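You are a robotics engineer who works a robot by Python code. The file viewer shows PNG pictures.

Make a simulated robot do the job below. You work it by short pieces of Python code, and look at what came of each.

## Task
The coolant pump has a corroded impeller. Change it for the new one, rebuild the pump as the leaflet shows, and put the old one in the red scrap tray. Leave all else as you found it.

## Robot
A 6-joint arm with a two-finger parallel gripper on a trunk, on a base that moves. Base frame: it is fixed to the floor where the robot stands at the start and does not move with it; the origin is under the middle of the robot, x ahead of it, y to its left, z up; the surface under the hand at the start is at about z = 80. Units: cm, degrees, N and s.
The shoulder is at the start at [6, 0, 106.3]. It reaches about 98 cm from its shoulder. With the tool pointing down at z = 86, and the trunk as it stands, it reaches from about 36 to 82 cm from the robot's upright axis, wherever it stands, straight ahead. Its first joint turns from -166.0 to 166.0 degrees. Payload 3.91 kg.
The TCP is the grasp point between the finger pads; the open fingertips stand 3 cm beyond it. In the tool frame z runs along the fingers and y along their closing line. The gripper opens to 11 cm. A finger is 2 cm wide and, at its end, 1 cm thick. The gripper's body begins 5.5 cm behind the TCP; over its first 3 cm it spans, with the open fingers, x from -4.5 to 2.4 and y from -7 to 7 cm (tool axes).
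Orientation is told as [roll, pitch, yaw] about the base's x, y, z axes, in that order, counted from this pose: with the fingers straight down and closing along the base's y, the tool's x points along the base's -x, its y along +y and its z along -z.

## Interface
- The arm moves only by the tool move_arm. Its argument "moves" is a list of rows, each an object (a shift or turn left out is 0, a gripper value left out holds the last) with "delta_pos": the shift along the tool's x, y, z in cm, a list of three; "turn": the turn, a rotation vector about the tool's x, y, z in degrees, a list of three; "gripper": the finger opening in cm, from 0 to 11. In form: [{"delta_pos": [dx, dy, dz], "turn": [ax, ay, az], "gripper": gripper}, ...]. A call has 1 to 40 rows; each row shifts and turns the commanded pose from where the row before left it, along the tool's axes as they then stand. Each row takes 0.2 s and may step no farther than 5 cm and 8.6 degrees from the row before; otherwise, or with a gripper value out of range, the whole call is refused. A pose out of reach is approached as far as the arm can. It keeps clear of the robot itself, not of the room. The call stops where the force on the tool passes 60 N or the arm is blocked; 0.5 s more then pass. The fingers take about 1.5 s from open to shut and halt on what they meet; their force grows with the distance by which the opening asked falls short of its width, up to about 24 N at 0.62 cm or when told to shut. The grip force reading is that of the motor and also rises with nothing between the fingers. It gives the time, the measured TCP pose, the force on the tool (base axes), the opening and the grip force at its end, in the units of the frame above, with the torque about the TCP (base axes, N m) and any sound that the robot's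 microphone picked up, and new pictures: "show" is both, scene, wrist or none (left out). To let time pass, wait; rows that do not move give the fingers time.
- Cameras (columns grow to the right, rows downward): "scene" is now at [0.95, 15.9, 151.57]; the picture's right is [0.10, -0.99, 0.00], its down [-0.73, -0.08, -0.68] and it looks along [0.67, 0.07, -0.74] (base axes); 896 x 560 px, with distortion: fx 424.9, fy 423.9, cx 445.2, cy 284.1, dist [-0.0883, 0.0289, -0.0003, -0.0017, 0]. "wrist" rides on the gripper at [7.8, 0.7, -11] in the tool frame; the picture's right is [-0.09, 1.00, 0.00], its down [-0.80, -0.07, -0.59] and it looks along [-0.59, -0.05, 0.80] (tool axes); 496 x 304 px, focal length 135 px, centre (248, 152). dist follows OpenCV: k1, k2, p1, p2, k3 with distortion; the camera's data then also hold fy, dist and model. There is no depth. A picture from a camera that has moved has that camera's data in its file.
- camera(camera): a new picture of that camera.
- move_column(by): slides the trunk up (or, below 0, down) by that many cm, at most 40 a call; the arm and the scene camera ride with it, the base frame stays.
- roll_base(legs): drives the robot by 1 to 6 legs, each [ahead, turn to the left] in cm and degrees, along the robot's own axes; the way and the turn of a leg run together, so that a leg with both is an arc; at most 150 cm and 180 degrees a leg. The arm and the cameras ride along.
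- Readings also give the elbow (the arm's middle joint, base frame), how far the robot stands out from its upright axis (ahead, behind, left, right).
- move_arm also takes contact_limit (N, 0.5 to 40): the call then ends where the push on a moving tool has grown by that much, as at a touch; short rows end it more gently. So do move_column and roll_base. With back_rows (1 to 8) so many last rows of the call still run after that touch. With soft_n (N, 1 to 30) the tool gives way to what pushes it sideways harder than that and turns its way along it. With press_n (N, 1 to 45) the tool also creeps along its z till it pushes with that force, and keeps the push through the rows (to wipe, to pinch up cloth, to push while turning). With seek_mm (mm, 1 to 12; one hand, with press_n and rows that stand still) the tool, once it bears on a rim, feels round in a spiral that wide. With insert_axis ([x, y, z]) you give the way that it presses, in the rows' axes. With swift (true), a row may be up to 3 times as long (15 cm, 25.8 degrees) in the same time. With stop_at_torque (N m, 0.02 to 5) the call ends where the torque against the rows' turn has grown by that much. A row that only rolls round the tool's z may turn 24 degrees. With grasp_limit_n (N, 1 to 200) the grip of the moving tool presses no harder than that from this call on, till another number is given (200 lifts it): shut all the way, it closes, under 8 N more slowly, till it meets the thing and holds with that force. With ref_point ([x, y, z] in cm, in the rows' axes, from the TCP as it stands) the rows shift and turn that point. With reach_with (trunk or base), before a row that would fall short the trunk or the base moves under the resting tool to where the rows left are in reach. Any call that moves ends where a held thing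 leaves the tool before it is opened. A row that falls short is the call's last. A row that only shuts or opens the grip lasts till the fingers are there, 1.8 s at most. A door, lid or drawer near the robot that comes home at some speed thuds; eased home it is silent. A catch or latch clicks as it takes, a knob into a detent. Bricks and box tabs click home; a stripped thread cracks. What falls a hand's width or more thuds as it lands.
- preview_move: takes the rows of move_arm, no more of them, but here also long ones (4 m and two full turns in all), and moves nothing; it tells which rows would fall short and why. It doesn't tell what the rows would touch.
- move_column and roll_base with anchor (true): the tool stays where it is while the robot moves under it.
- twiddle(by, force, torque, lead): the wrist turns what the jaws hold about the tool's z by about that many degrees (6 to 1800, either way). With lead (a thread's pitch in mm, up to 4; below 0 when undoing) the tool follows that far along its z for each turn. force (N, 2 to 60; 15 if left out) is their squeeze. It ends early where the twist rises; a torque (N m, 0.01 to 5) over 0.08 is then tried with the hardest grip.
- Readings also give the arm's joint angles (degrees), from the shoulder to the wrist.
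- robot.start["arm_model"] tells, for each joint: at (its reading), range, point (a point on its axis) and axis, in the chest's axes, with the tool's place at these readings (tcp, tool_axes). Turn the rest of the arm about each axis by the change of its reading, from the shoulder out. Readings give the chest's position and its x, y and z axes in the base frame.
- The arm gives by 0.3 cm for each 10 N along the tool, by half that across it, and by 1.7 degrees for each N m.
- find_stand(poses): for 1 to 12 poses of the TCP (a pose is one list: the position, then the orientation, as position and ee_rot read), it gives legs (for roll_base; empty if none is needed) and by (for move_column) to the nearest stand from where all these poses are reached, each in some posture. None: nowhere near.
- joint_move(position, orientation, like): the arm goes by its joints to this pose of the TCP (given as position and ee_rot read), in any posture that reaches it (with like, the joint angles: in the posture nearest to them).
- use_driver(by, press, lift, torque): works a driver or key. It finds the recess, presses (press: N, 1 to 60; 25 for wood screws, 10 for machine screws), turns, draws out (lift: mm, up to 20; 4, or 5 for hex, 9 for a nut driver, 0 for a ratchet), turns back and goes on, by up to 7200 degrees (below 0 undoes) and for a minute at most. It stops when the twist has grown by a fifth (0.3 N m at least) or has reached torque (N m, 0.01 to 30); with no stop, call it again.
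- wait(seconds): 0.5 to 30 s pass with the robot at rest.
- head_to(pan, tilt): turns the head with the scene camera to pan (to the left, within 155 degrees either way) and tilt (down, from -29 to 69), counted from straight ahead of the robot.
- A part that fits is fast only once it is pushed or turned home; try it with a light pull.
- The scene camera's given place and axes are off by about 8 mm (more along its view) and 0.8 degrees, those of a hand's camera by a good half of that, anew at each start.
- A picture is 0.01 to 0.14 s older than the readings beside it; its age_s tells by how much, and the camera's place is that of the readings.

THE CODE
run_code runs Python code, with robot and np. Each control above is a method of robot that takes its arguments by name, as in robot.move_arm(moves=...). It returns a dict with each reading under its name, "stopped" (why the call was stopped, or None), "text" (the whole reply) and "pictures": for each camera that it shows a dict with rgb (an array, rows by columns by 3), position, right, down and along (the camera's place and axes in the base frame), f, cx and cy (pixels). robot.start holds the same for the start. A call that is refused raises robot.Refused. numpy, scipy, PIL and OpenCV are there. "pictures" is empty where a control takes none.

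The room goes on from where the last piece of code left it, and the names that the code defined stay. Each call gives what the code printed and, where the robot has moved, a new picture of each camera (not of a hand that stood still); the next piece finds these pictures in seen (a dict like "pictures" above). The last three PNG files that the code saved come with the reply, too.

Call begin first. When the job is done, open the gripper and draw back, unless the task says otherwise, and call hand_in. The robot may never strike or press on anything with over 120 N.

Request:
begin()

```text
The code runs in /workdir/runs/start0.
clock: 0.0
position: [42.23, -24.77, 105.9]
ee_rot: [0.0, 0.0, 0.0]
wrist_force: [0.3, -0.8, 0.7]
wrist_torque: [0.0, 0.0, -0.02]
opening: 11.0
grip_force: 0.0
joint angles: [34.4, 11.3, 0.0, 114.1, 0.0, 54.6, -34.4]
elbow: [15.62, -6.53, 144.7]
trunk travel left (down, up): [-48.8, 12.2]
robot x, y, heading: [-0.04, -0.12, 0.2]
stands out: [48.1, 26.0, 26.3, 31.8]
chest position: [0.12, -0.15, 106.24]
chest axes: [[1.0, 0.0, -0.0001], [0.0, 1.0, 0.0], [0.0001, 0.0, 1.0]]
head pan, tilt: [6.0, 47.5]
at 0 s; pictures: scene, wrist
```

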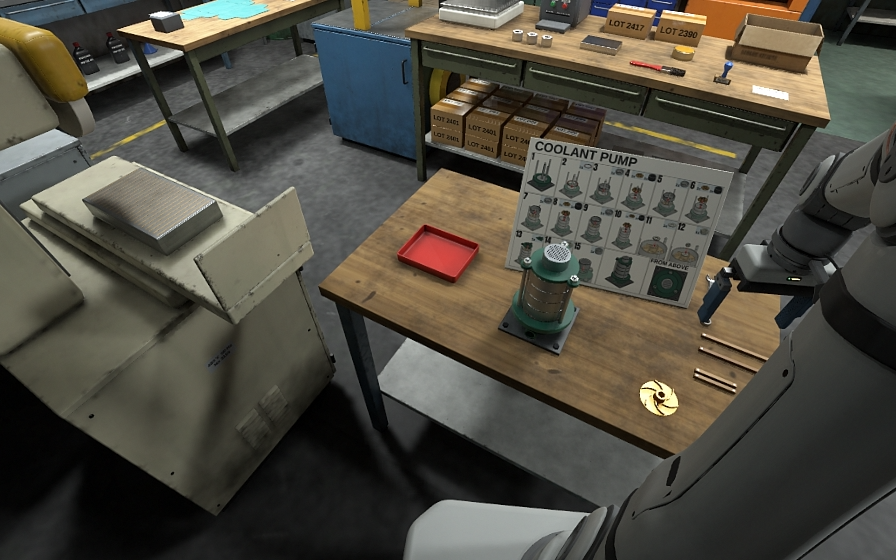

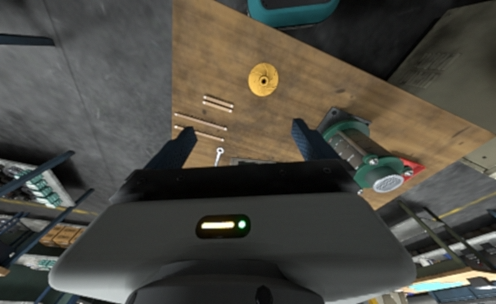

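```python
import cv2
from PIL import Image
print(robot.start.keys())
for k,v in robot.start.items():
    if k!='pictures': print(k, v)
for k,p in robot.start['pictures'].items():
    print(k,{a:b for a,b in p.items() if a!='rgb'})
def crop(p,x0,y0,x1,y1,s,name):
    im=Image.fromarray(p['rgb'] if isinstance(p,dict) else p).crop((x0,y0,x1,y1))
    im=im.resize((int(im.width*s),int(im.height*s)),Image.LANCZOS); im.save(name)
p=robot.start['pictures']['scene']
crop(p,490,125,750,365,4,'a.png')
crop(p,620,250,800,430,4,'b.png')
```

```text
dict_keys(['stopped', 'text', 'clock', 'position', 'ee_rot', 'wrist_force', 'wrist_torque', 'opening', 'grip_force', 'joint angles', 'elbow', 'trunk travel left (down, up)', 'robot x, y, heading', 'stands out', 'chest position', 'chest axes', 'head pan, tilt', 'pictures', 'arm_model'])
stopped None
text clock: 0.0
position: [42.23, -24.77, 105.9]
ee_rot: [0.0, 0.0, 0.0]
wrist_force: [0.3, -0.8, 0.7]
wrist_torque: [0.0, 0.0, -0.02]
opening: 11.0
grip_force: 0.0
joint angles: [34.4, 11.3, 0.0, 114.1, 0.0, 54.6, -34.4]
elbow: [15.62, -6.53, 144.7]
trunk travel left (down, up): [-48.8, 12.2]
robot x, y, heading: [-0.04, -0.12, 0.2]
stands out: [48.1, 26.0, 26.3, 31.8]
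chest position: [0.12, -0.15, 106.24]
chest axes: [[1.0, 0.0, -0.0001], [0.0, 1.0, 0.0], [0.0001, 0.0, 1.0]]
head pan, tilt: [6.0, 47.5]
clock 0.0
position [42.23, -24.77, 105.9]
ee_rot [0.0, 0.0, 0.0]
wrist_force [0.3, -0.8, 0.7]
wrist_torque [0.0, 0.0, -0.02]
opening 11.0
grip_force 0.0
joint angles [34.4, 11.3, 0.0, 114.1, 0.0, 54.6, -34.4]
elbow [15.62, -6.53, 144.7]
trunk travel left (down, up) [-48.8, 12.2]
robot x, y, heading [-0.04, -0.12, 0.2]
stands out [48.1, 26.0, 26.3, 31.8]
chest position [0.12, -0.15, 106.24]
chest axes [[1.0, 0.0, -0.0001], [0.0, 1.0, 0.0], [0.0001, 0.0, 1.0]]
head pan, tilt [6.0, 47.5]
arm_model {'at': [34.42, 11.33, 0.0, 114.07, 0.0, 54.6, -34.41], 'range': [[-164.0, 164.0], [-84.0, 118.0], [0.0, 0.0], [2.0, 147.0], [-164.0, 164.0], [-115.0, 115.0], [-172.0, 172.0]], 'point': [[5.99, 0.0, -15.98], [5.99, 0.0, 0.02], [7.94, -1.33, 11.78], [15.53, -6.54, 38.49], [25.3, -13.23, 34.72], [42.22, -24.82, 20.14], [42.22, -24.82, 13.14]], 'axis': [[0.0001, 0.0, -1.0], [0.5652, 0.825, 0.0], [0.0, 0.0, 0.0], [0.5652, 0.825, 0.0], [0.6724, -0.4607, -0.5793], [0.5652, 0.825, 0.0], [0.0, 0.0, -1.0]], 'slides': [False, False, False, False, False, False, False], 'tcp': [42.22, -24.82, -0.36], 'tool_axes': [[-1.0, 0.0, 0.0], [0.0, 1.0, 0.0], [0.0, 0.0, -1.0]]}
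scene {'position': array([  0.95,  15.9 , 151.57]), 'right': array([ 0.1042, -0.9946,  0.    ]), 'down': array([-0.733 , -0.0768, -0.6759]), 'along': array([ 0.6722,  0.0704, -0.737 ]), 'f': 424.9, 'cx': 445.2, 'cy': 284.1, 'fy': 423.9, 'dist': array([-0.0883,  0.0289, -0.0003, -0.0017,  0.    ]), 'model': 'radial', 'age_s': 0.038}
wrist {'position': array([ 34.4 , -23.89, 117.  ]), 'right': array([8.93e-02, 9.96e-01, 2.00e-04]), 'down': array([ 0.8013, -0.072 ,  0.594 ]), 'along': array([ 0.5916, -0.0529, -0.8045]), 'f': 134.8, 'cx': 248.0, 'cy': 152.0, 'age_s': 0.019}
at 0 s; pictures: a.png, b.png
```

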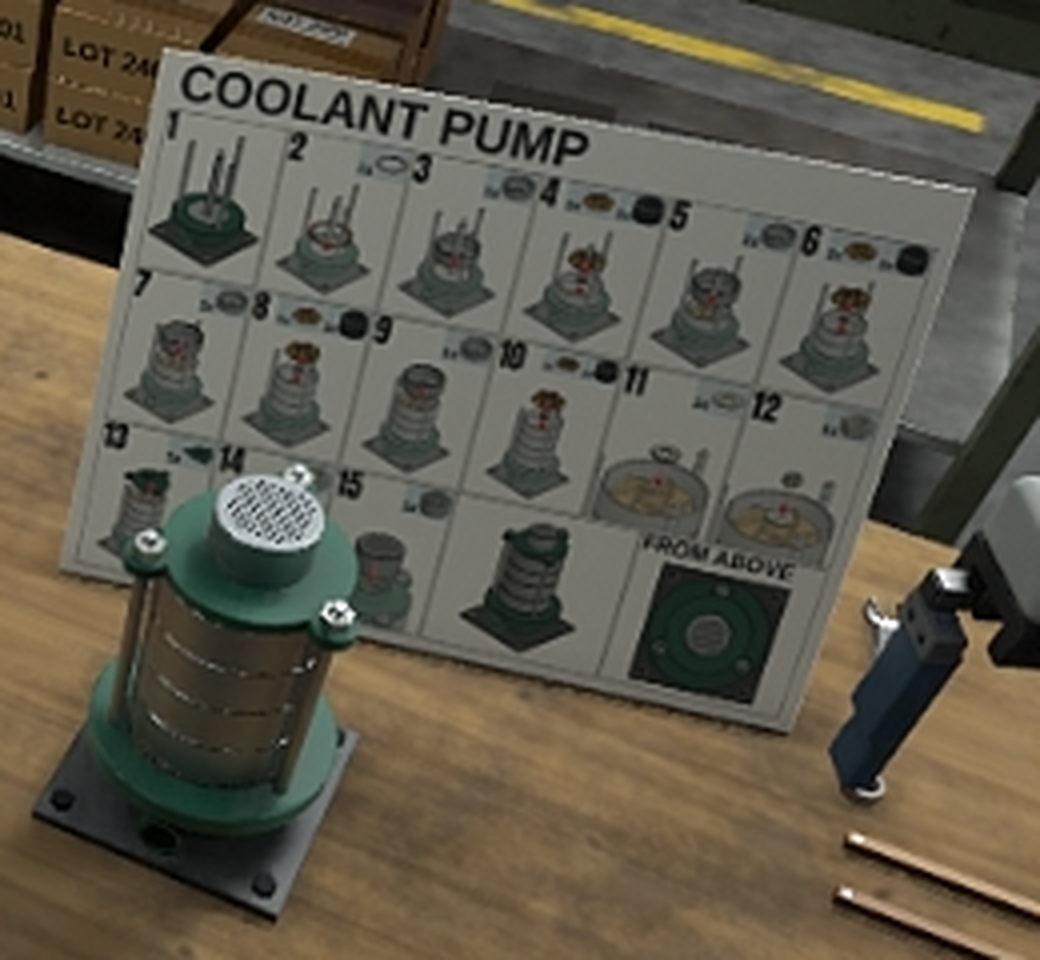

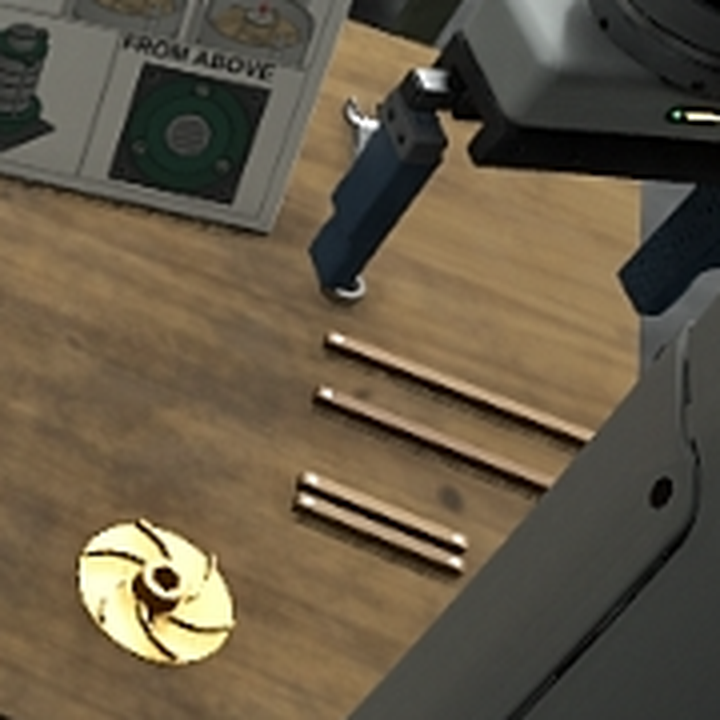

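```python
from scipy.spatial.transform import Rotation as Rot
np.set_printoptions(precision=2,suppress=True)
def K(p): return np.array([[p['f'],0,p['cx']],[0,p.get('fy',p['f']),p['cy']],[0,0,1.]])
def Dd(p): return np.array(p.get('dist',np.zeros(5)),float)
def RC(p): return np.array([p['right'],p['down'],p['along']])
def ray(p,u,v):
    n=cv2.undistortPoints(np.array([[[u,v]]],float),K(p),Dd(p))[0,0]
    d=RC(p).T@np.array([n[0],n[1],1]); return d/np.linalg.norm(d)
def unp(p,u,v,z):
    d=ray(p,u,v); o=np.array(p['position']); return o+d*(z-o[2])/d[2]
def proj(p,X):
    X=np.atleast_2d(np.array(X,float)); c=(X-p['position'])@RC(p).T
    uv,_=cv2.projectPoints(c,np.zeros(3),np.zeros(3),K(p),Dd(p)); return uv[:,0,:].squeeze()
def tri(obs):
    A=np.zeros((3,3));b=np.zeros(3)
    for p,u,v in obs:
        d=ray(p,u,v);M=np.eye(3)-np.outer(d,d);A+=M;b+=M@p['position']
    X=np.linalg.solve(A,b)
    return X,[np.round(proj(p,X)-[u,v],1) for p,u,v in obs]
S0=robot.start['pictures']['scene'];W0=robot.start['pictures']['wrist']
for n,(u,v) in dict(corner_nl=(320,287),corner_fl=(441,168),edge_n=(660,455),edge_r=(780,300),imp=(659,398),plateL=(499,328),plateN=(559,353),plateR=(579,308),tray1=(398,258),tray2=(455,282),tray3=(479,248),tray4=(424,228),leafL=(505,268),leafR=(688,307),wr1=(707,322),wr2=(708,277),rod1=(701,334),rod2=(698,348),rod3=(695,370),rod3e=(736,385)).items():
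    print(n,unp(S0,u,v,80))
print(tri([(S0,659,398),(W0,263,80)]))
print(tri([(S0,557,253),(W0,388,184)]))
print(tri([(S0,707,322),(W0,220,150)]))
```

```text
corner_nl [62.35 51.09 80.  ]
corner_fl [114.43  29.07  80.  ]
edge_n [ 30.45 -18.07  80.  ]
edge_r [ 69.32 -55.21  80.  ]
imp [ 41.48 -20.26  80.  ]
plateL [54.97 10.23 80.  ]
plateN [49.91 -1.94 80.  ]
plateR [62.19 -7.22 80.  ]
tray1 [73.59 35.01 80.  ]
tray2 [67.11 20.57 80.  ]
tray3 [79.23 15.66 80.  ]
tray4 [85.42 30.3  80.  ]
leafL [72.88  9.16 80.  ]
leafR [ 64.95 -32.15  80.  ]
wr1 [ 60.99 -35.28  80.  ]
wr2 [ 75.1 -39.9  80. ]
rod1 [ 57.54 -32.92  80.  ]
rod2 [ 53.79 -31.19  80.  ]
rod3 [ 48.33 -29.03  80.  ]
rod3e [ 45.56 -36.4   80.  ]
(array([ 40.62, -20.36,  80.44]), [array([2.4, 3.1]), array([1.7, 2.4])])
(array([57.78,  1.74, 99.51]), [array([-0.2,  1.1]), array([0.2, 1. ])])
(array([ 61.04, -35.83,  79.21]), [array([0.8, 2.2]), array([0.6, 1.3])])
at 0 s; pictures: none, as the robot has not moved
```

```python
import time
R0=np.diag([-1.,1,-1])
def Rm(e): return Rot.from_euler('xyz',e,degrees=True).as_matrix()@R0
def eul(R): return Rot.from_matrix(R@R0.T).as_euler('xyz',degrees=True)
last=dict(robot.start)
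def upd(r):
    global last
    last=r; return r
def st(r=None):
    r=r or last
    print('t',r.get('clock'),'pos',r.get('position'),'rot',r.get('ee_rot'),'F',r.get('wrist_force'),'T',r.get('wrist_torque'),'open',r.get('opening'),'gf',r.get('grip_force'),'stop',r.get('stopped'))
    for l in r['text'].split('\n'):
        if 'sound' in l.lower() or 'hear' in l.lower() or 'short' in l.lower(): print('   ',l)
def rows_to(p0,Ra,p1,Rb,step=4.,ang=7.,g=None):
    rv=Rot.from_matrix(Ra.T@Rb).as_rotvec(degrees=True)
    n=int(max(1,np.ceil(np.linalg.norm(p1-p0)/step),np.ceil(np.linalg.norm(rv)/ang)))
    rows=[];R=Ra.copy()
    for i in range(n):
        d=R.T@((p1-p0)/n)
        row=dict(delta_pos=[float(x) for x in d],turn=[float(x) for x in rv/n])
        if g is not None: row['gripper']=float(g)
        rows.append(row);R=R@Rot.from_rotvec(rv/n,degrees=True).as_matrix()
    return rows
def cur(): return np.array(last['position'],float),Rm(last['ee_rot'])
def goto(p=None,e=None,step=4.,ang=7.,g=None,quiet=False,**kw):
    p0,Ra=cur()
    p1=p0 if p is None else np.array(p,float)
    Rb=Ra if e is None else (np.array(e) if np.ndim(e)==2 else Rm(e))
    rows=rows_to(p0,Ra,p1,Rb,step,ang,g)
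    for i in range(0,len(rows),40):
        r=upd(robot.move_arm(moves=rows[i:i+40],**kw))
        if r['stopped']: break
    if not quiet: st()
    return r
def prev(p,e):
    p0,Ra=cur();Rb=np.array(e) if np.ndim(e)==2 else Rm(e)
    rows=rows_to(p0,Ra,np.array(p,float),Rb)
    print(robot.preview_move(moves=rows[:40])['text'])
def cam(c):
    return robot.camera(camera=c)['pictures'][c]
# leaflet plane: bottom edge on the table, solve the lean from top corners
A=unp(S0,505.5,268,80);B=unp(S0,687,308,80)
ex=(B-A)/np.linalg.norm(B-A);nb=np.array([-ex[1],ex[0],0])
print(A,B,ex,nb,np.linalg.norm(B-A))
for P,(u,v) in ((A,(531,137)),(B,(734,172))):
    d=ray(S0,u,v);o=S0['position'];t=((P-o)@ex)/(d@ex);X=o+t*d;print(X,(X-P)@nb,X[2]-80)
```

```text
[72.89  9.04 80.  ] [ 64.63 -31.83  80.  ] [-0.2  -0.98  0.  ] [ 0.98 -0.2   0.  ] 41.69399741508836
[ 86.17   6.35 106.88] 13.552346950864777 26.87544646726826
[ 78.85 -34.71 106.41] 14.513063504531619 26.407986326655447
at 0 s; pictures: none, as the robot has not moved
```

```python
r=upd(robot.move_column(by=-22,anchor=True));st();print(r['text'])
r=upd(robot.head_to(pan=-10,tilt=28));S1=r['pictures']['scene'];print({a:b for a,b in S1.items() if a!='rgb'})
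TL=np.array([86.17,6.35,106.88]);TR=np.array([78.3,-34.6,106.6])
def rect(p,name,s=30):
    src=proj(p,[TL,TR,B,A]);print(src)
    W,H=int(42*s),int(30*s)
    uu,vv=np.meshgrid(np.linspace(-.03,1.03,W),np.linspace(-.03,1.03,H))
    X=TL+uu[...,None]*(B-A)+vv[...,None]*(A-TL)
    m=proj(p,X.reshape(-1,3)).reshape(H,W,2).astype(np.float32)
    im=cv2.remap(p['rgb'],m[...,0],m[...,1],cv2.INTER_LANCZOS4)
    if name: Image.fromarray(im).save(name)
    return im
rect(S1,'a.png');
```

```text
t 3.6 pos [42.22, -24.77, 105.92] rot [0.0, 0.0, 0.0] F [0.3, 0.1, 0.3] T [-0.01, 0.01, 0.01] open 11.0 gf 0.0 stop None
clock: 3.6
position: [42.22, -24.77, 105.92]
ee_rot: [0.0, 0.0, 0.0]
wrist_force: [0.3, 0.1, 0.3]
wrist_torque: [-0.01, 0.01, 0.01]
opening: 11.0
grip_force: 0.0
joint angles: [34.4, 4.3, 0.0, 87.8, 0.0, 87.9, -34.4]
elbow: [11.81, -3.98, 124.09]
trunk travel left (down, up): [-26.8, 34.2]
robot x, y, heading: [-0.04, -0.12, 0.2]
stands out: [47.6, 26.0, 26.3, 31.8]
chest position: [0.0, -0.06, 84.36]
chest axes: [[1.0, 0.0, -0.0001], [0.0, 1.0, 0.0], [0.0001, 0.0, 1.0]]
head pan, tilt: [6.0, 47.5]
{'position': array([  2.25,  13.24, 132.94]), 'right': array([-0.17, -0.98,  0.  ]), 'down': array([-0.46,  0.08, -0.88]), 'along': array([ 0.87, -0.15, -0.47]), 'f': 424.9, 'cx': 445.2, 'cy': 284.1, 'fy': 423.9, 'dist': array([-0.09,  0.03, -0.  , -0.  ,  0.  ]), 'model': 'radial', 'age_s': 0.036}
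[[406.63 204.21]
 [609.72 207.49]
 [607.85 353.17]
 [405.29 351.12]]
at 5 s; pictures: scene, wrist, a.png
```

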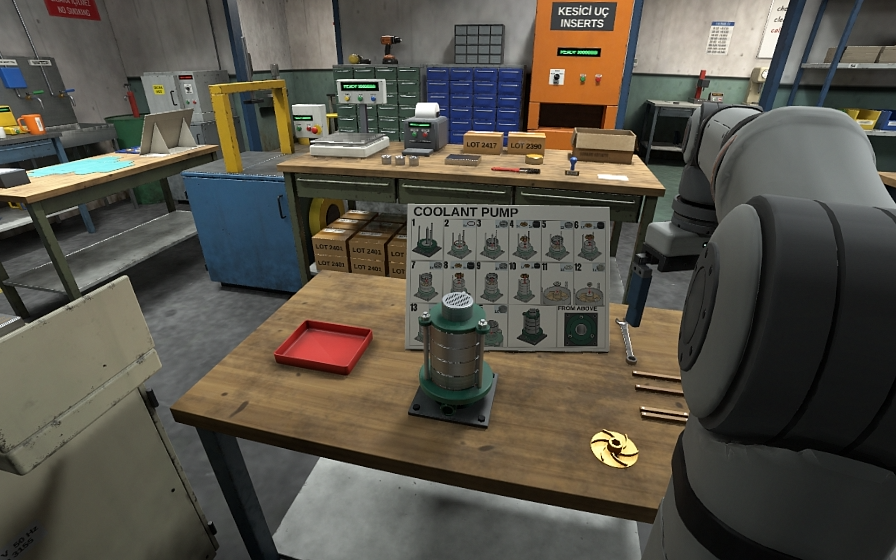

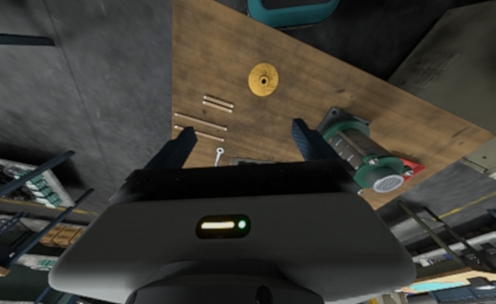

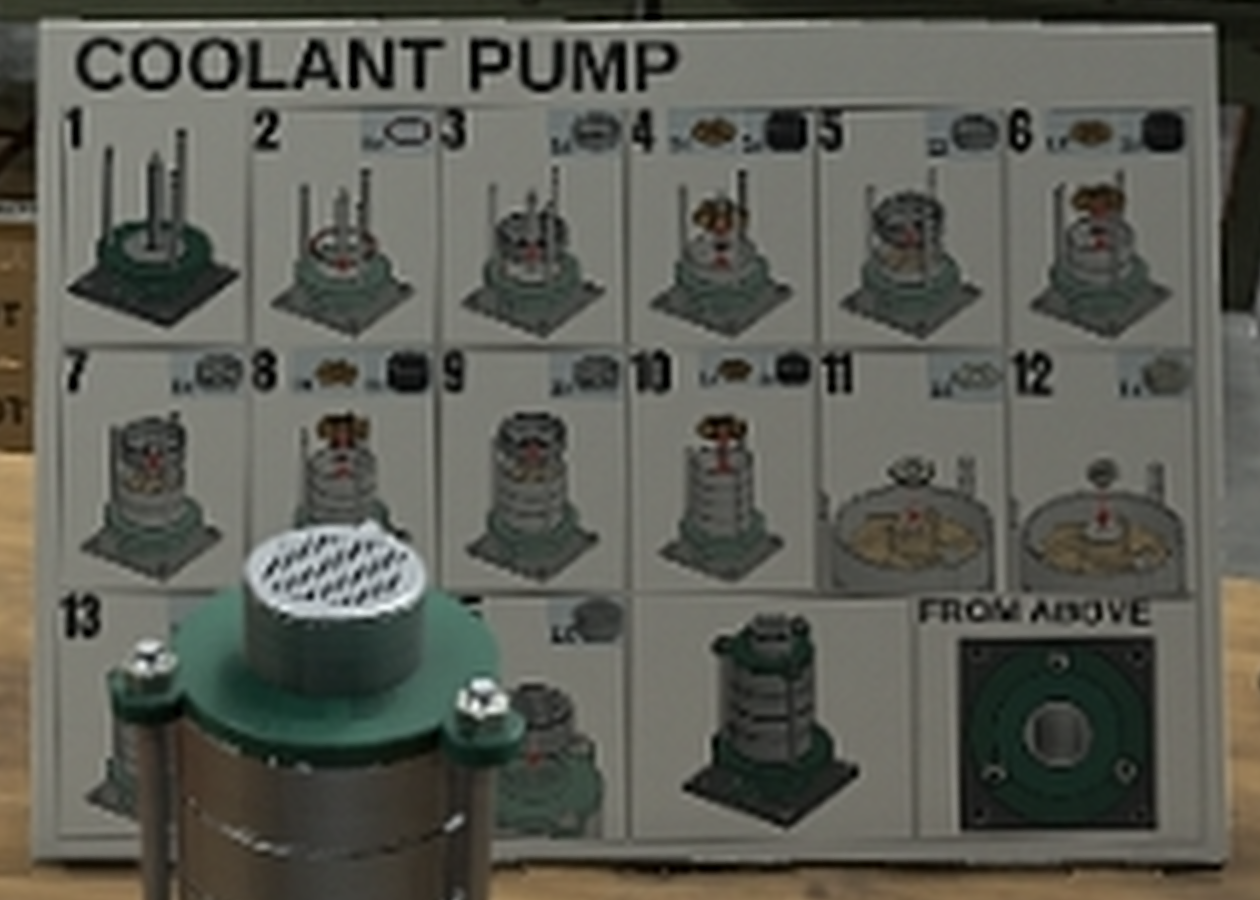

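```python
goto([55,-20,113],[0,-20,-11])
goto([68,-17,108],[0,-40,-11])
W=cam('wrist');Image.fromarray(W['rgb'][::-1,::-1]).resize((1488,912),Image.LANCZOS).save('a.png')
rect(W,'b.png');
```

```text
t 6.1 pos [55.05, -19.93, 113.1] rot [0.0, -20.2, -11.1] F [0.1, -0.5, 0.0] T [0.03, -0.01, -0.01] open 11.0 gf 0.0 stop None
t 7.3 pos [67.85, -17.09, 107.97] rot [-0.1, -39.6, -10.8] F [0.0, -0.3, 0.0] T [0.0, 0.02, 0.02] open 11.0 gf 0.0 stop None
[[390.18 152.7 ]
 [177.33 165.11]
 [138.8  -19.4 ]
 [423.95 -55.27]]
at 7 s; pictures: scene, wrist, a.png, b.png
```

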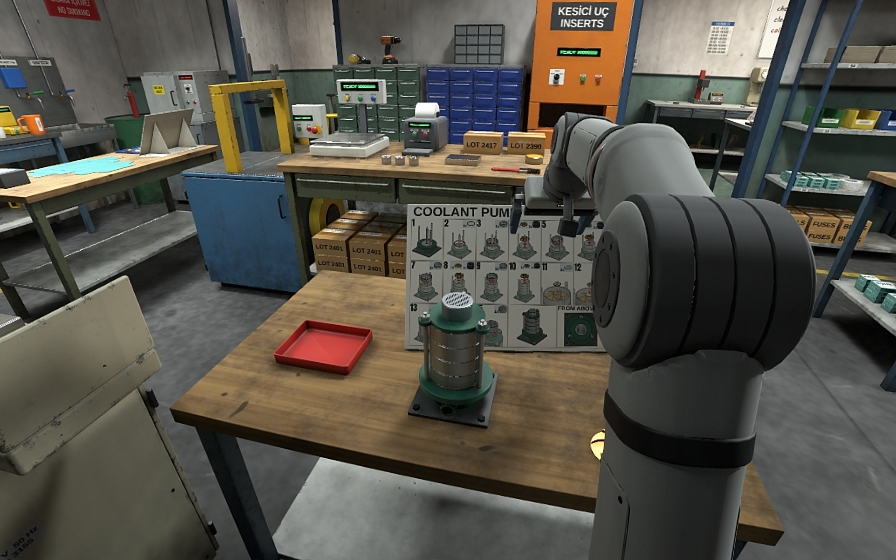

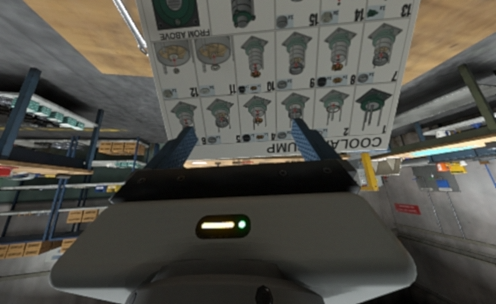

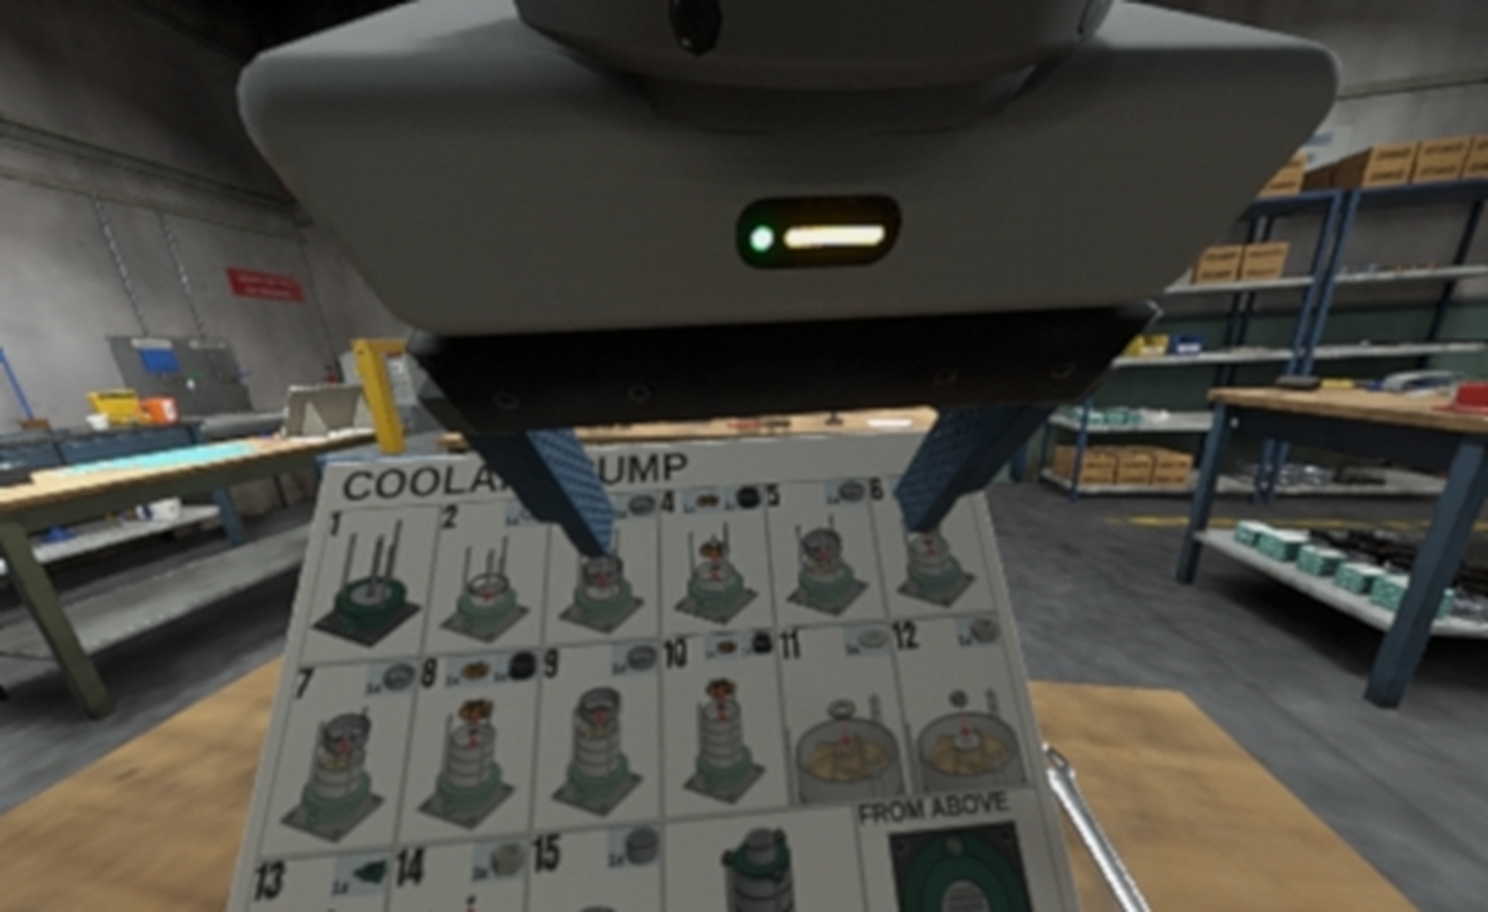

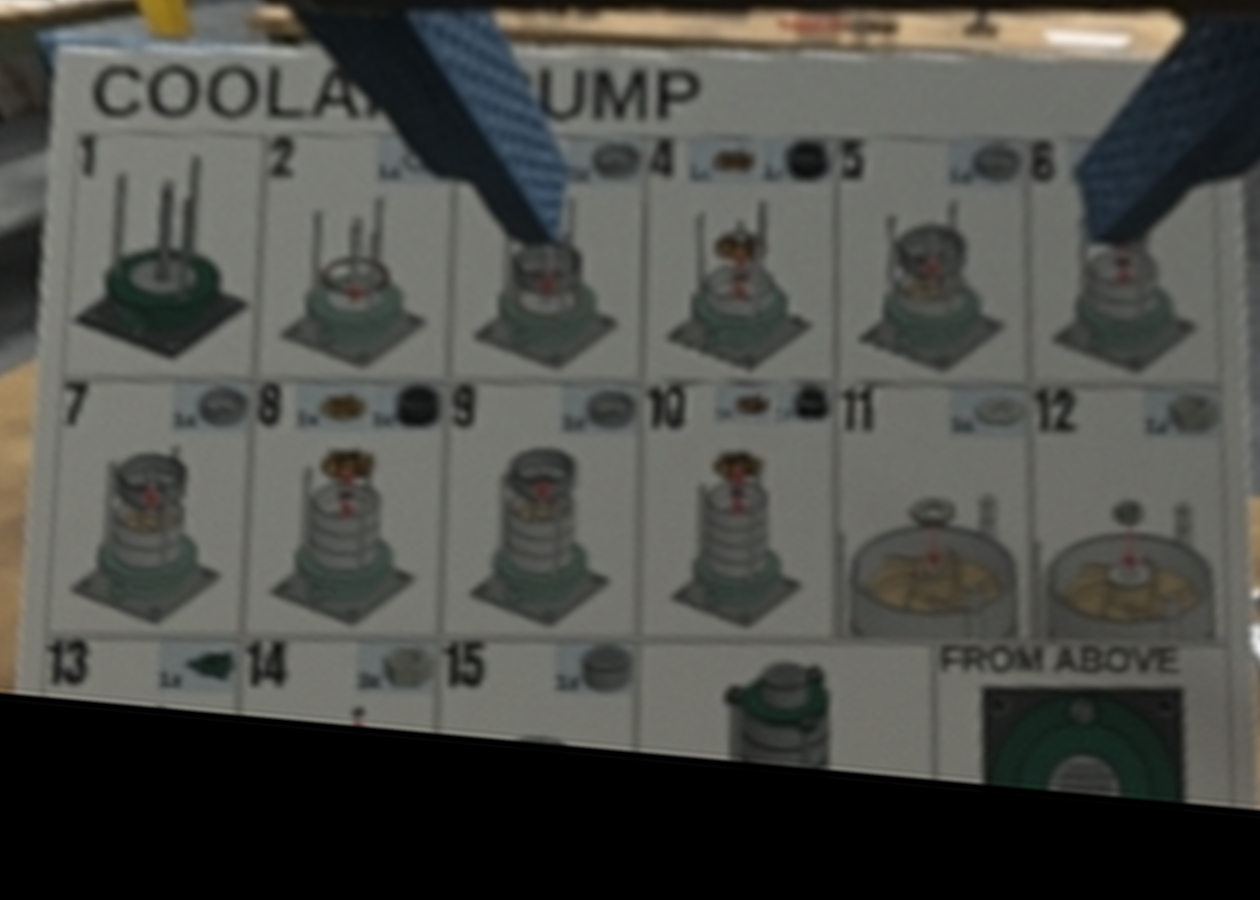

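```python
goto([74,-15,103],[0,-35,-11])
W=cam('wrist');rect(W,'a.png');
goto([70,-15,108],[0,-20,-11],quiet=True)
goto([74,-8,106],[0,-12,-11])
W=cam('wrist');rect(W,'b.png');
```

```text
t 8.3 pos [74.28, -14.97, 102.98] rot [-0.2, -35.6, -10.8] F [-0.5, 0.8, -0.2] T [0.01, -0.02, 0.02] open 11.0 gf 0.0 stop None
[[420.58 183.88]
 [131.46 196.93]
 [ 76.39 -41.11]
 [455.9  -93.35]]
t 10.3 pos [73.94, -7.92, 106.12] rot [0.1, -12.1, -11.5] F [0.2, 0.4, -0.1] T [0.05, -0.03, 0.03] open 11.0 gf 0.0 stop None
[[367.98 189.57]
 [ 94.77 204.21]
 [124.59  54.86]
 [324.86  31.59]]
at 10 s; pictures: scene, wrist, a.png, b.png
```

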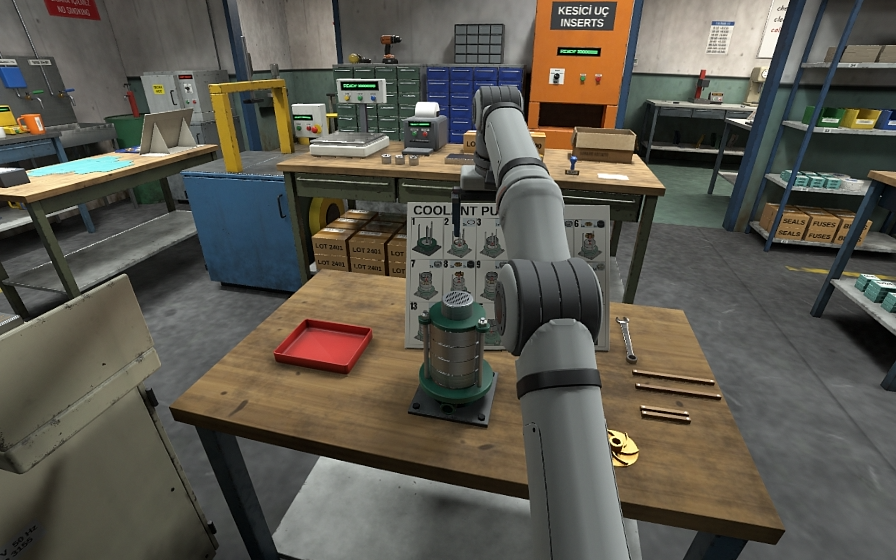

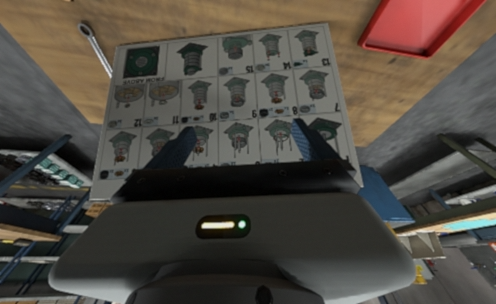

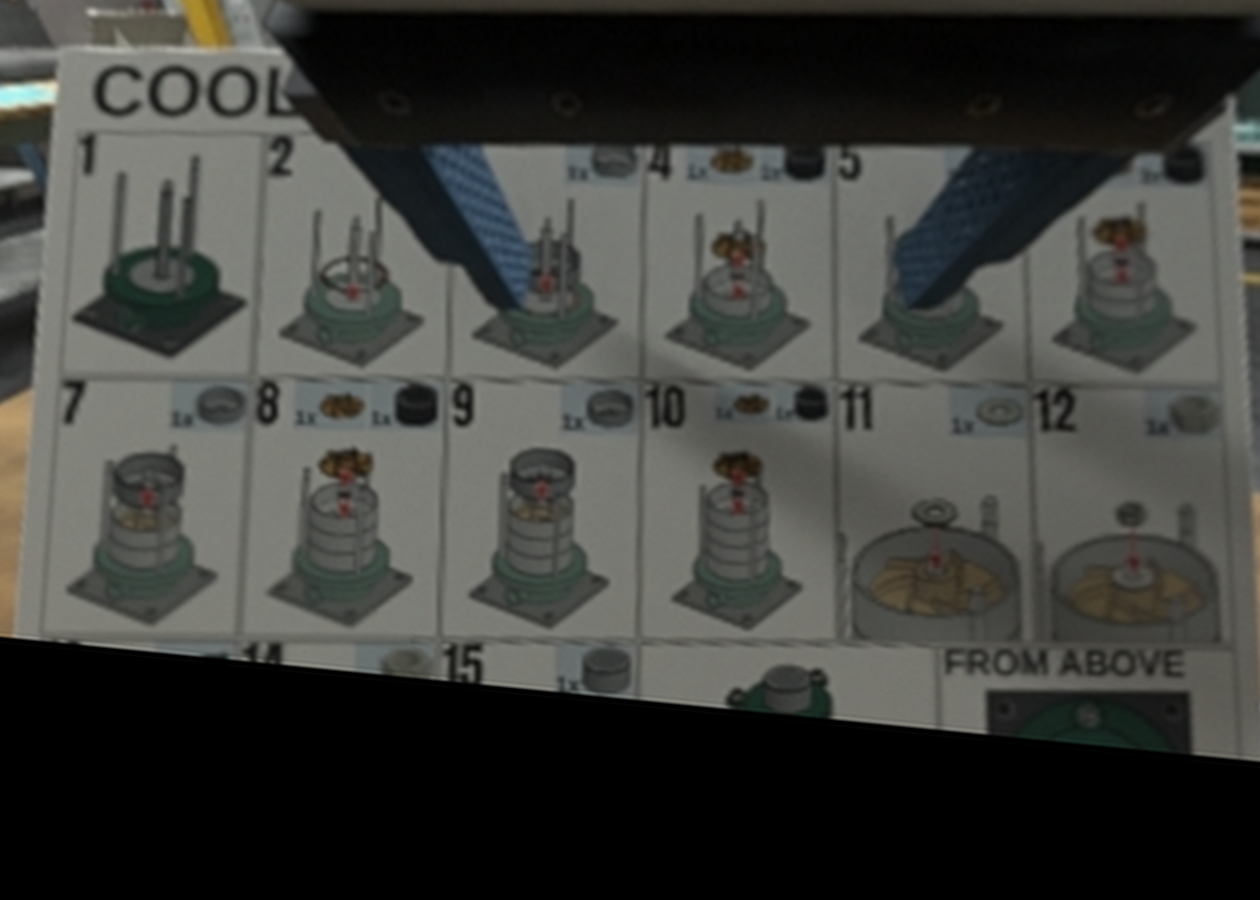

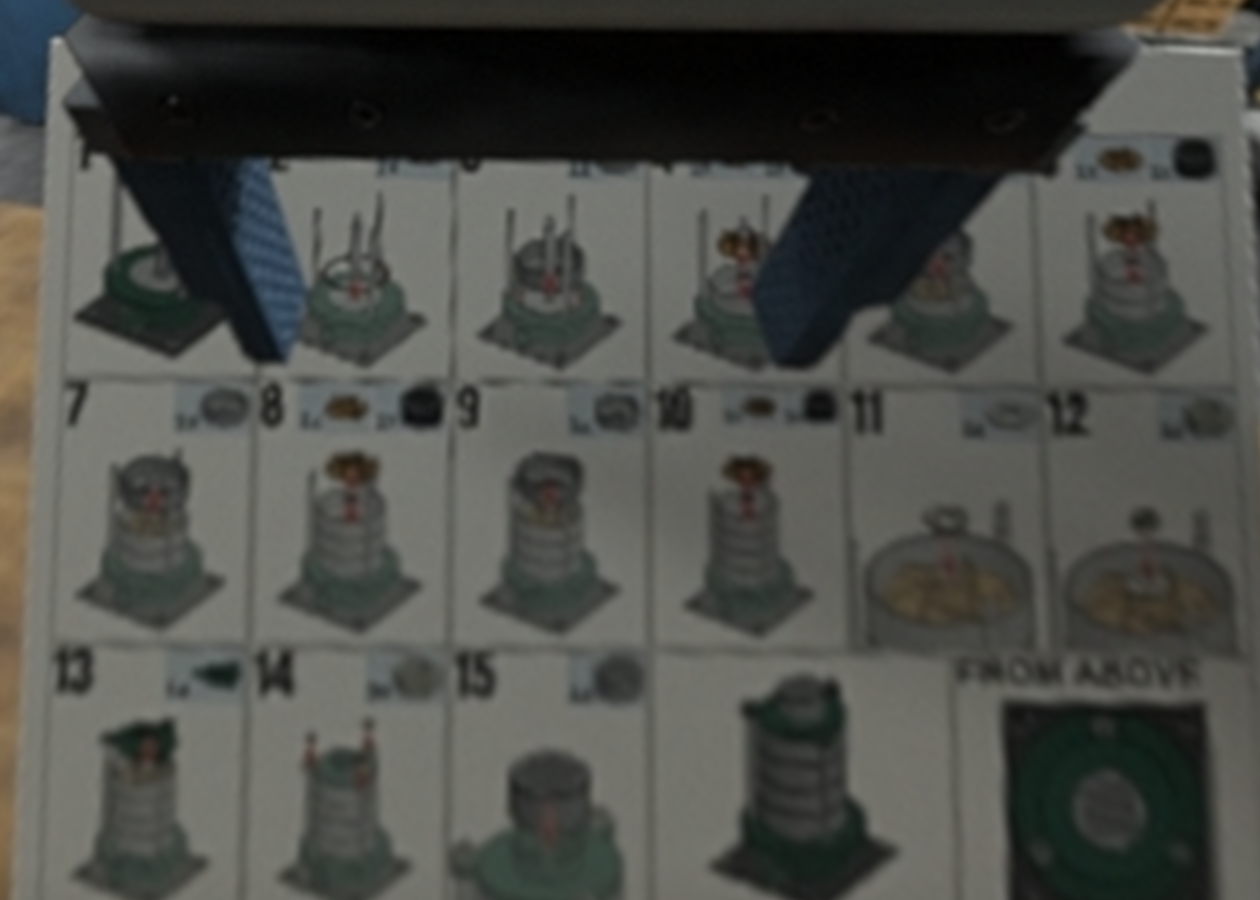

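```python
def show(W,name,box=(148,0,348,170),s=5):
    x0,y0,x1,y1=box
    crop(W,x0,y0,x1,y1,s,name)
goto([68,-4,111],[0,0,-11],quiet=True)
goto([58,2,107],[0,0,0])
W=cam('wrist');show(W,'a.png');print(W['position'],last['text'])
```

```text
t 12.7 pos [57.79, 2.08, 107.09] rot [0.0, 0.0, -0.2] F [-0.5, 0.2, 0.5] T [0.01, 0.03, 0.02] open 11.0 gf 0.0 stop None
[ 49.99   3.01 118.15] clock: 12.7
position: [57.79, 2.08, 107.09]
ee_rot: [0.0, 0.0, -0.2]
wrist_force: [-0.5, 0.2, 0.5]
wrist_torque: [0.01, 0.03, 0.02]
opening: 11.0
grip_force: 0.0
joint angles: [-2.3, 16.9, 0.0, 69.2, 0.0, 93.9, 2.4]
elbow: [21.28, 0.68, 121.59]
joints allow a turn about the tool's z of: [170.0, -170.0]
trunk travel left (down, up): [-26.8, 34.2]
robot x, y, heading: [-0.04, -0.12, 0.2]
stands out: [62.4, 26.0, 26.3, 26.3]
chest position: [0.01, -0.01, 84.25]
chest axes: [[1.0, 0.0, -0.0003], [0.0, 1.0, 0.0], [0.0003, 0.0, 1.0]]
head pan, tilt: [-10.1, 28.0]
at 13 s; pictures: scene, wrist, a.png
```

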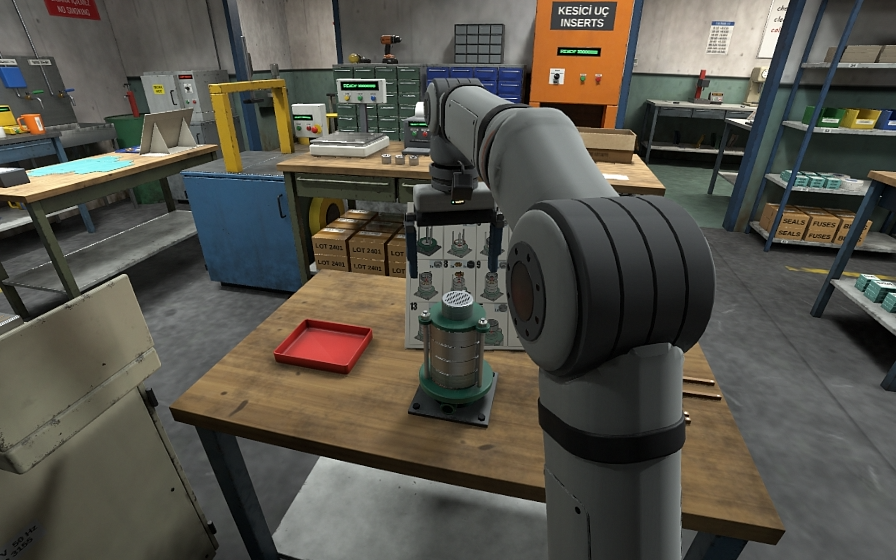

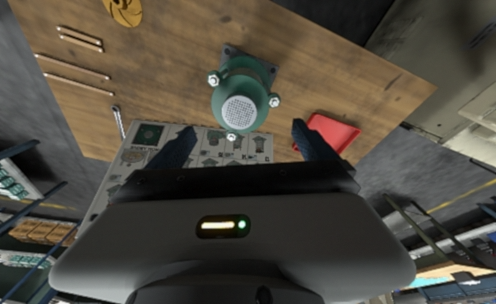

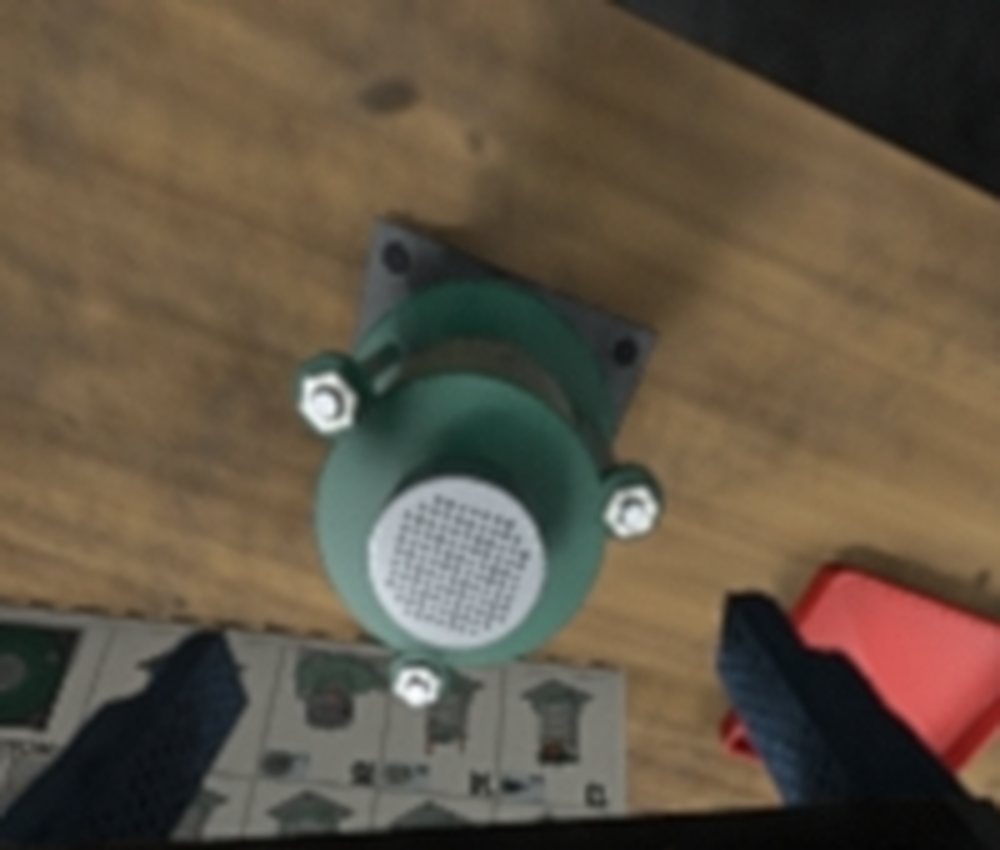

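```python
upd(robot.move_arm(moves=[{}]));st()
upd(robot.move_arm(moves=[{},{},{}]));st()
for i in range(4): goto([58,2,107],[0,0,0])
for d in (0.05,0.05,0.05,0.05,-0.05,-0.05,-0.05,-0.05):
    upd(robot.move_arm(moves=[dict(delta_pos=[d,d,0])]));st()
```

```text
t 12.9 pos [57.79, 2.07, 107.1] rot [0.0, 0.0, -0.3] F [-0.1, 0.4, 0.7] T [0.0, -0.01, 0.0] open 11.0 gf 0.1 stop None
t 13.6 pos [57.79, 2.08, 107.09] rot [0.1, 0.0, -0.3] F [-0.8, 0.4, -0.6] T [-0.03, 0.01, 0.04] open 11.0 gf 0.2 stop None
t 14.1 pos [58.08, 2.1, 106.97] rot [-0.1, 0.2, 0.3] F [0.7, 0.0, 0.3] T [-0.02, 0.03, 0.01] open 11.0 gf 0.1 stop None
t 14.8 pos [57.93, 1.99, 107.02] rot [0.0, 0.1, -0.3] F [-0.4, 0.2, 0.6] T [0.02, -0.02, 0.03] open 11.0 gf 0.1 stop None
t 15.4 pos [57.98, 1.99, 107.05] rot [0.0, -0.2, 0.1] F [-0.4, 0.0, 1.4] T [0.02, 0.02, -0.01] open 11.0 gf 0.0 stop None
t 15.9 pos [58.06, 2.0, 107.08] rot [0.0, -0.2, 0.0] F [-0.2, 0.1, 0.1] T [0.04, 0.0, 0.02] open 11.0 gf 0.1 stop None
t 16.6 pos [57.77, 1.93, 107.09] rot [0.0, -0.2, 0.0] F [0.0, 0.1, -0.1] T [0.02, 0.02, 0.04] open 11.0 gf 0.0 stop None
t 16.9 pos [57.77, 1.93, 107.06] rot [0.0, -0.2, 0.0] F [0.5, -0.3, 0.5] T [-0.02, 0.01, 0.0] open 11.0 gf 0.0 stop None
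t 17.3 pos [57.9, 2.1, 106.95] rot [0.0, -0.2, 0.0] F [0.6, 0.4, 0.1] T [-0.02, 0.01, -0.01] open 11.0 gf 0.1 stop None
t 17.6 pos [57.9, 2.09, 106.96] rot [0.0, -0.2, 0.0] F [0.2, 0.1, 0.0] T [-0.01, 0.0, 0.02] open 11.0 gf 0.0 stop None
t 17.9 pos [57.9, 2.09, 106.96] rot [0.0, -0.2, 0.0] F [-0.2, 0.0, -0.1] T [0.01, 0.0, 0.02] open 11.0 gf 0.1 stop None
t 18.2 pos [57.9, 2.09, 106.96] rot [0.0, -0.2, 0.0] F [0.2, 0.2, 0.0] T [0.0, 0.0, -0.01] open 11.0 gf 0.1 stop None
t 18.7 pos [57.99, 1.98, 106.93] rot [0.0, -0.2, 0.0] F [0.1, 0.2, -0.4] T [-0.01, 0.02, -0.01] open 11.0 gf 0.1 stop None
t 18.9 pos [57.99, 1.99, 106.94] rot [0.0, -0.2, 0.0] F [0.0, 0.4, -0.2] T [0.02, 0.02, -0.02] open 11.0 gf 0.0 stop None
at 19 s; pictures: scene, wrist
```

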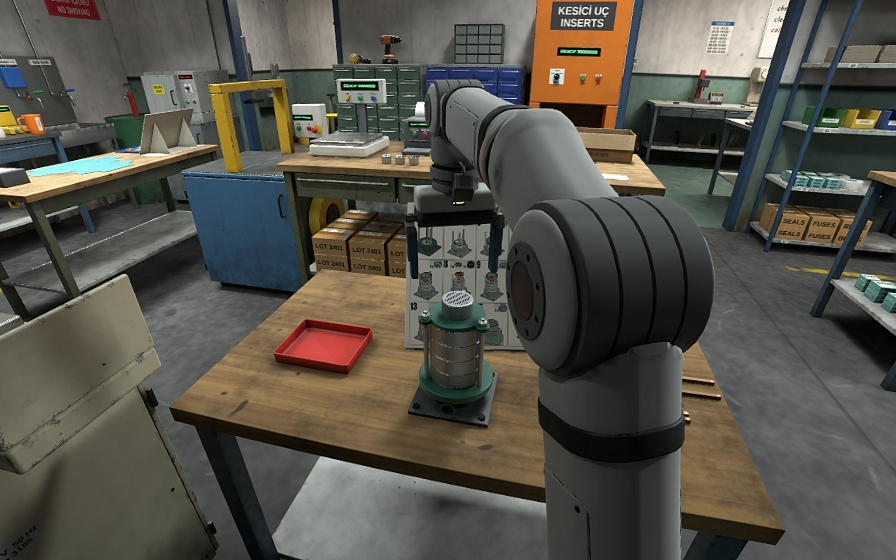

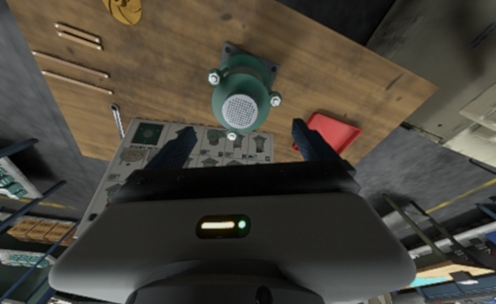

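```python
def gray(W): return cv2.cvtColor(W['rgb'],cv2.COLOR_RGB2GRAY).astype(np.float32)
def wavg(n=3,c='wrist'):
    Ws=[cam(c) for i in range(n)];W=dict(Ws[-1]);W['rgb']=np.mean([w['rgb'] for w in Ws],0).round().astype(np.uint8);W['flt']=np.mean([w['rgb'] for w in Ws],0).astype(np.float32);W['tcp']=np.array(last['position']);W['rot']=np.array(last['ee_rot']);return W
def shift(g0,g1,box):
    x0,y0,x1,y1=box
    M=np.array([[1,0,x0],[0,1,y0]],np.float32)
    cc,M=cv2.findTransformECC(g0[y0:y1,x0:x1].copy(),g1,M,cv2.MOTION_TRANSLATION,(3,100,1e-6),None,1)
    return M[:,2]-[x0,y0]
g0=gray(wavg(2))
for d in [0]+[0.05]*6+[-0.05]*8+[0.05]*2+[2,-2,-2,2]:
    upd(robot.move_arm(moves=[dict(delta_pos=[d,d,0])]));robot.wait(seconds=0.5);g=gray(wavg(2))
    try: s=shift(g0,g,(205,70,285,140))
    except Exception as e: s=None
    print(d,last['position'],last['ee_rot'],s,last['joint angles'])
```

```text
0 [57.98, 1.99, 106.94] [0.0, -0.2, 0.0] [-0.05  0.03] [-2.1, 17.0, 0.0, 69.4, 0.0, 93.5, 2.0]
0.05 [57.98, 1.99, 106.94] [0.0, -0.2, 0.0] [-0.04  0.03] [-2.1, 17.0, 0.0, 69.4, 0.0, 93.5, 2.0]
0.05 [57.98, 1.99, 106.94] [0.0, -0.2, 0.0] [-0.04  0.05] [-2.1, 17.0, 0.0, 69.4, 0.0, 93.5, 2.0]
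0.05 [57.97, 2.04, 107.1] [0.0, -0.2, 0.0] [-0.7   0.45] [-2.3, 16.9, 0.0, 69.4, 0.0, 93.6, 2.1]
0.05 [57.87, 1.96, 106.86] [0.0, -0.2, 0.0] [-0.79  1.05] [-2.3, 16.8, 0.0, 69.6, 0.0, 93.5, 2.2]
0.05 [57.8, 2.04, 107.0] [0.0, -0.2, 0.0] [-0.86  1.7 ] [-2.3, 16.6, 0.0, 69.8, 0.0, 93.4, 2.2]
0.05 [57.8, 2.04, 107.0] [0.0, -0.2, 0.0] [-0.83  1.71] [-2.3, 16.6, 0.0, 69.8, 0.0, 93.4, 2.2]
-0.05 [57.8, 2.04, 107.0] [0.0, -0.2, 0.0] [-0.85  1.68] [-2.3, 16.6, 0.0, 69.8, 0.0, 93.4, 2.2]
-0.05 [57.94, 2.21, 106.92] [0.0, -0.2, 0.0] [-0.88  0.92] [-2.3, 16.8, 0.0, 69.6, 0.0, 93.4, 2.2]
-0.05 [57.93, 2.21, 106.93] [0.0, -0.2, 0.0] [-0.9   0.91] [-2.3, 16.8, 0.0, 69.6, 0.0, 93.4, 2.2]
-0.05 [58.02, 1.99, 107.05] [0.0, -0.2, 0.0] [-0.52  0.43] [-2.2, 17.0, 0.0, 69.3, 0.0, 93.6, 2.0]
-0.05 [58.09, 2.07, 107.15] [0.0, -0.2, 0.0] [-0.56 -0.42] [-2.2, 16.9, 0.0, 69.4, 0.0, 93.5, 2.1]
-0.05 [58.05, 1.89, 106.98] [0.0, -0.2, 0.0] [ 0.16 -0.29] [-2.1, 17.1, 0.0, 69.2, 0.0, 93.5, 2.0]
-0.05 [58.04, 1.91, 106.99] [0.0, -0.2, 0.0] [ 0.15 -0.32] [-2.1, 17.1, 0.0, 69.2, 0.0, 93.5, 2.0]
-0.05 [58.22, 1.87, 106.97] [0.0, -0.2, 0.0] [ 0.82 -1.2 ] [-2.0, 17.2, 0.0, 68.8, 0.0, 93.7, 1.8]
0.05 [58.21, 1.88, 106.96] [0.0, -0.2, 0.0] [ 0.82 -1.21] [-2.0, 17.2, 0.0, 68.9, 0.0, 93.7, 1.8]
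0.05 [58.1, 2.01, 107.09] [0.0, -0.2, 0.0] [ 0.09 -0.6 ] [-2.1, 17.1, 0.0, 69.1, 0.0, 93.6, 2.0]
2 [56.01, 3.88, 107.09] [-0.1, -0.2, 0.0] [-10.53  15.04] [-4.5, 13.9, 0.0, 73.6, -0.1, 92.3, 4.3]
-2 [58.04, 1.91, 107.1] [0.0, -0.2, 0.0] [ 0.35 -0.17] [-2.0, 17.1, 0.0, 69.2, 0.1, 93.5, 1.9]
-2 [60.13, -0.11, 106.95] [0.1, -0.1, 0.1] [ 14.23 -18.34] [0.1, 20.4, 0.0, 64.4, 0.1, 95.0, -0.3]
2 [58.11, 2.04, 107.06] [0.0, -0.1, 0.0] [ 0.2  -0.42] [-2.1, 17.2, 0.0, 69.0, 0.0, 93.7, 2.0]
at 39 s; pictures: scene, wrist
```

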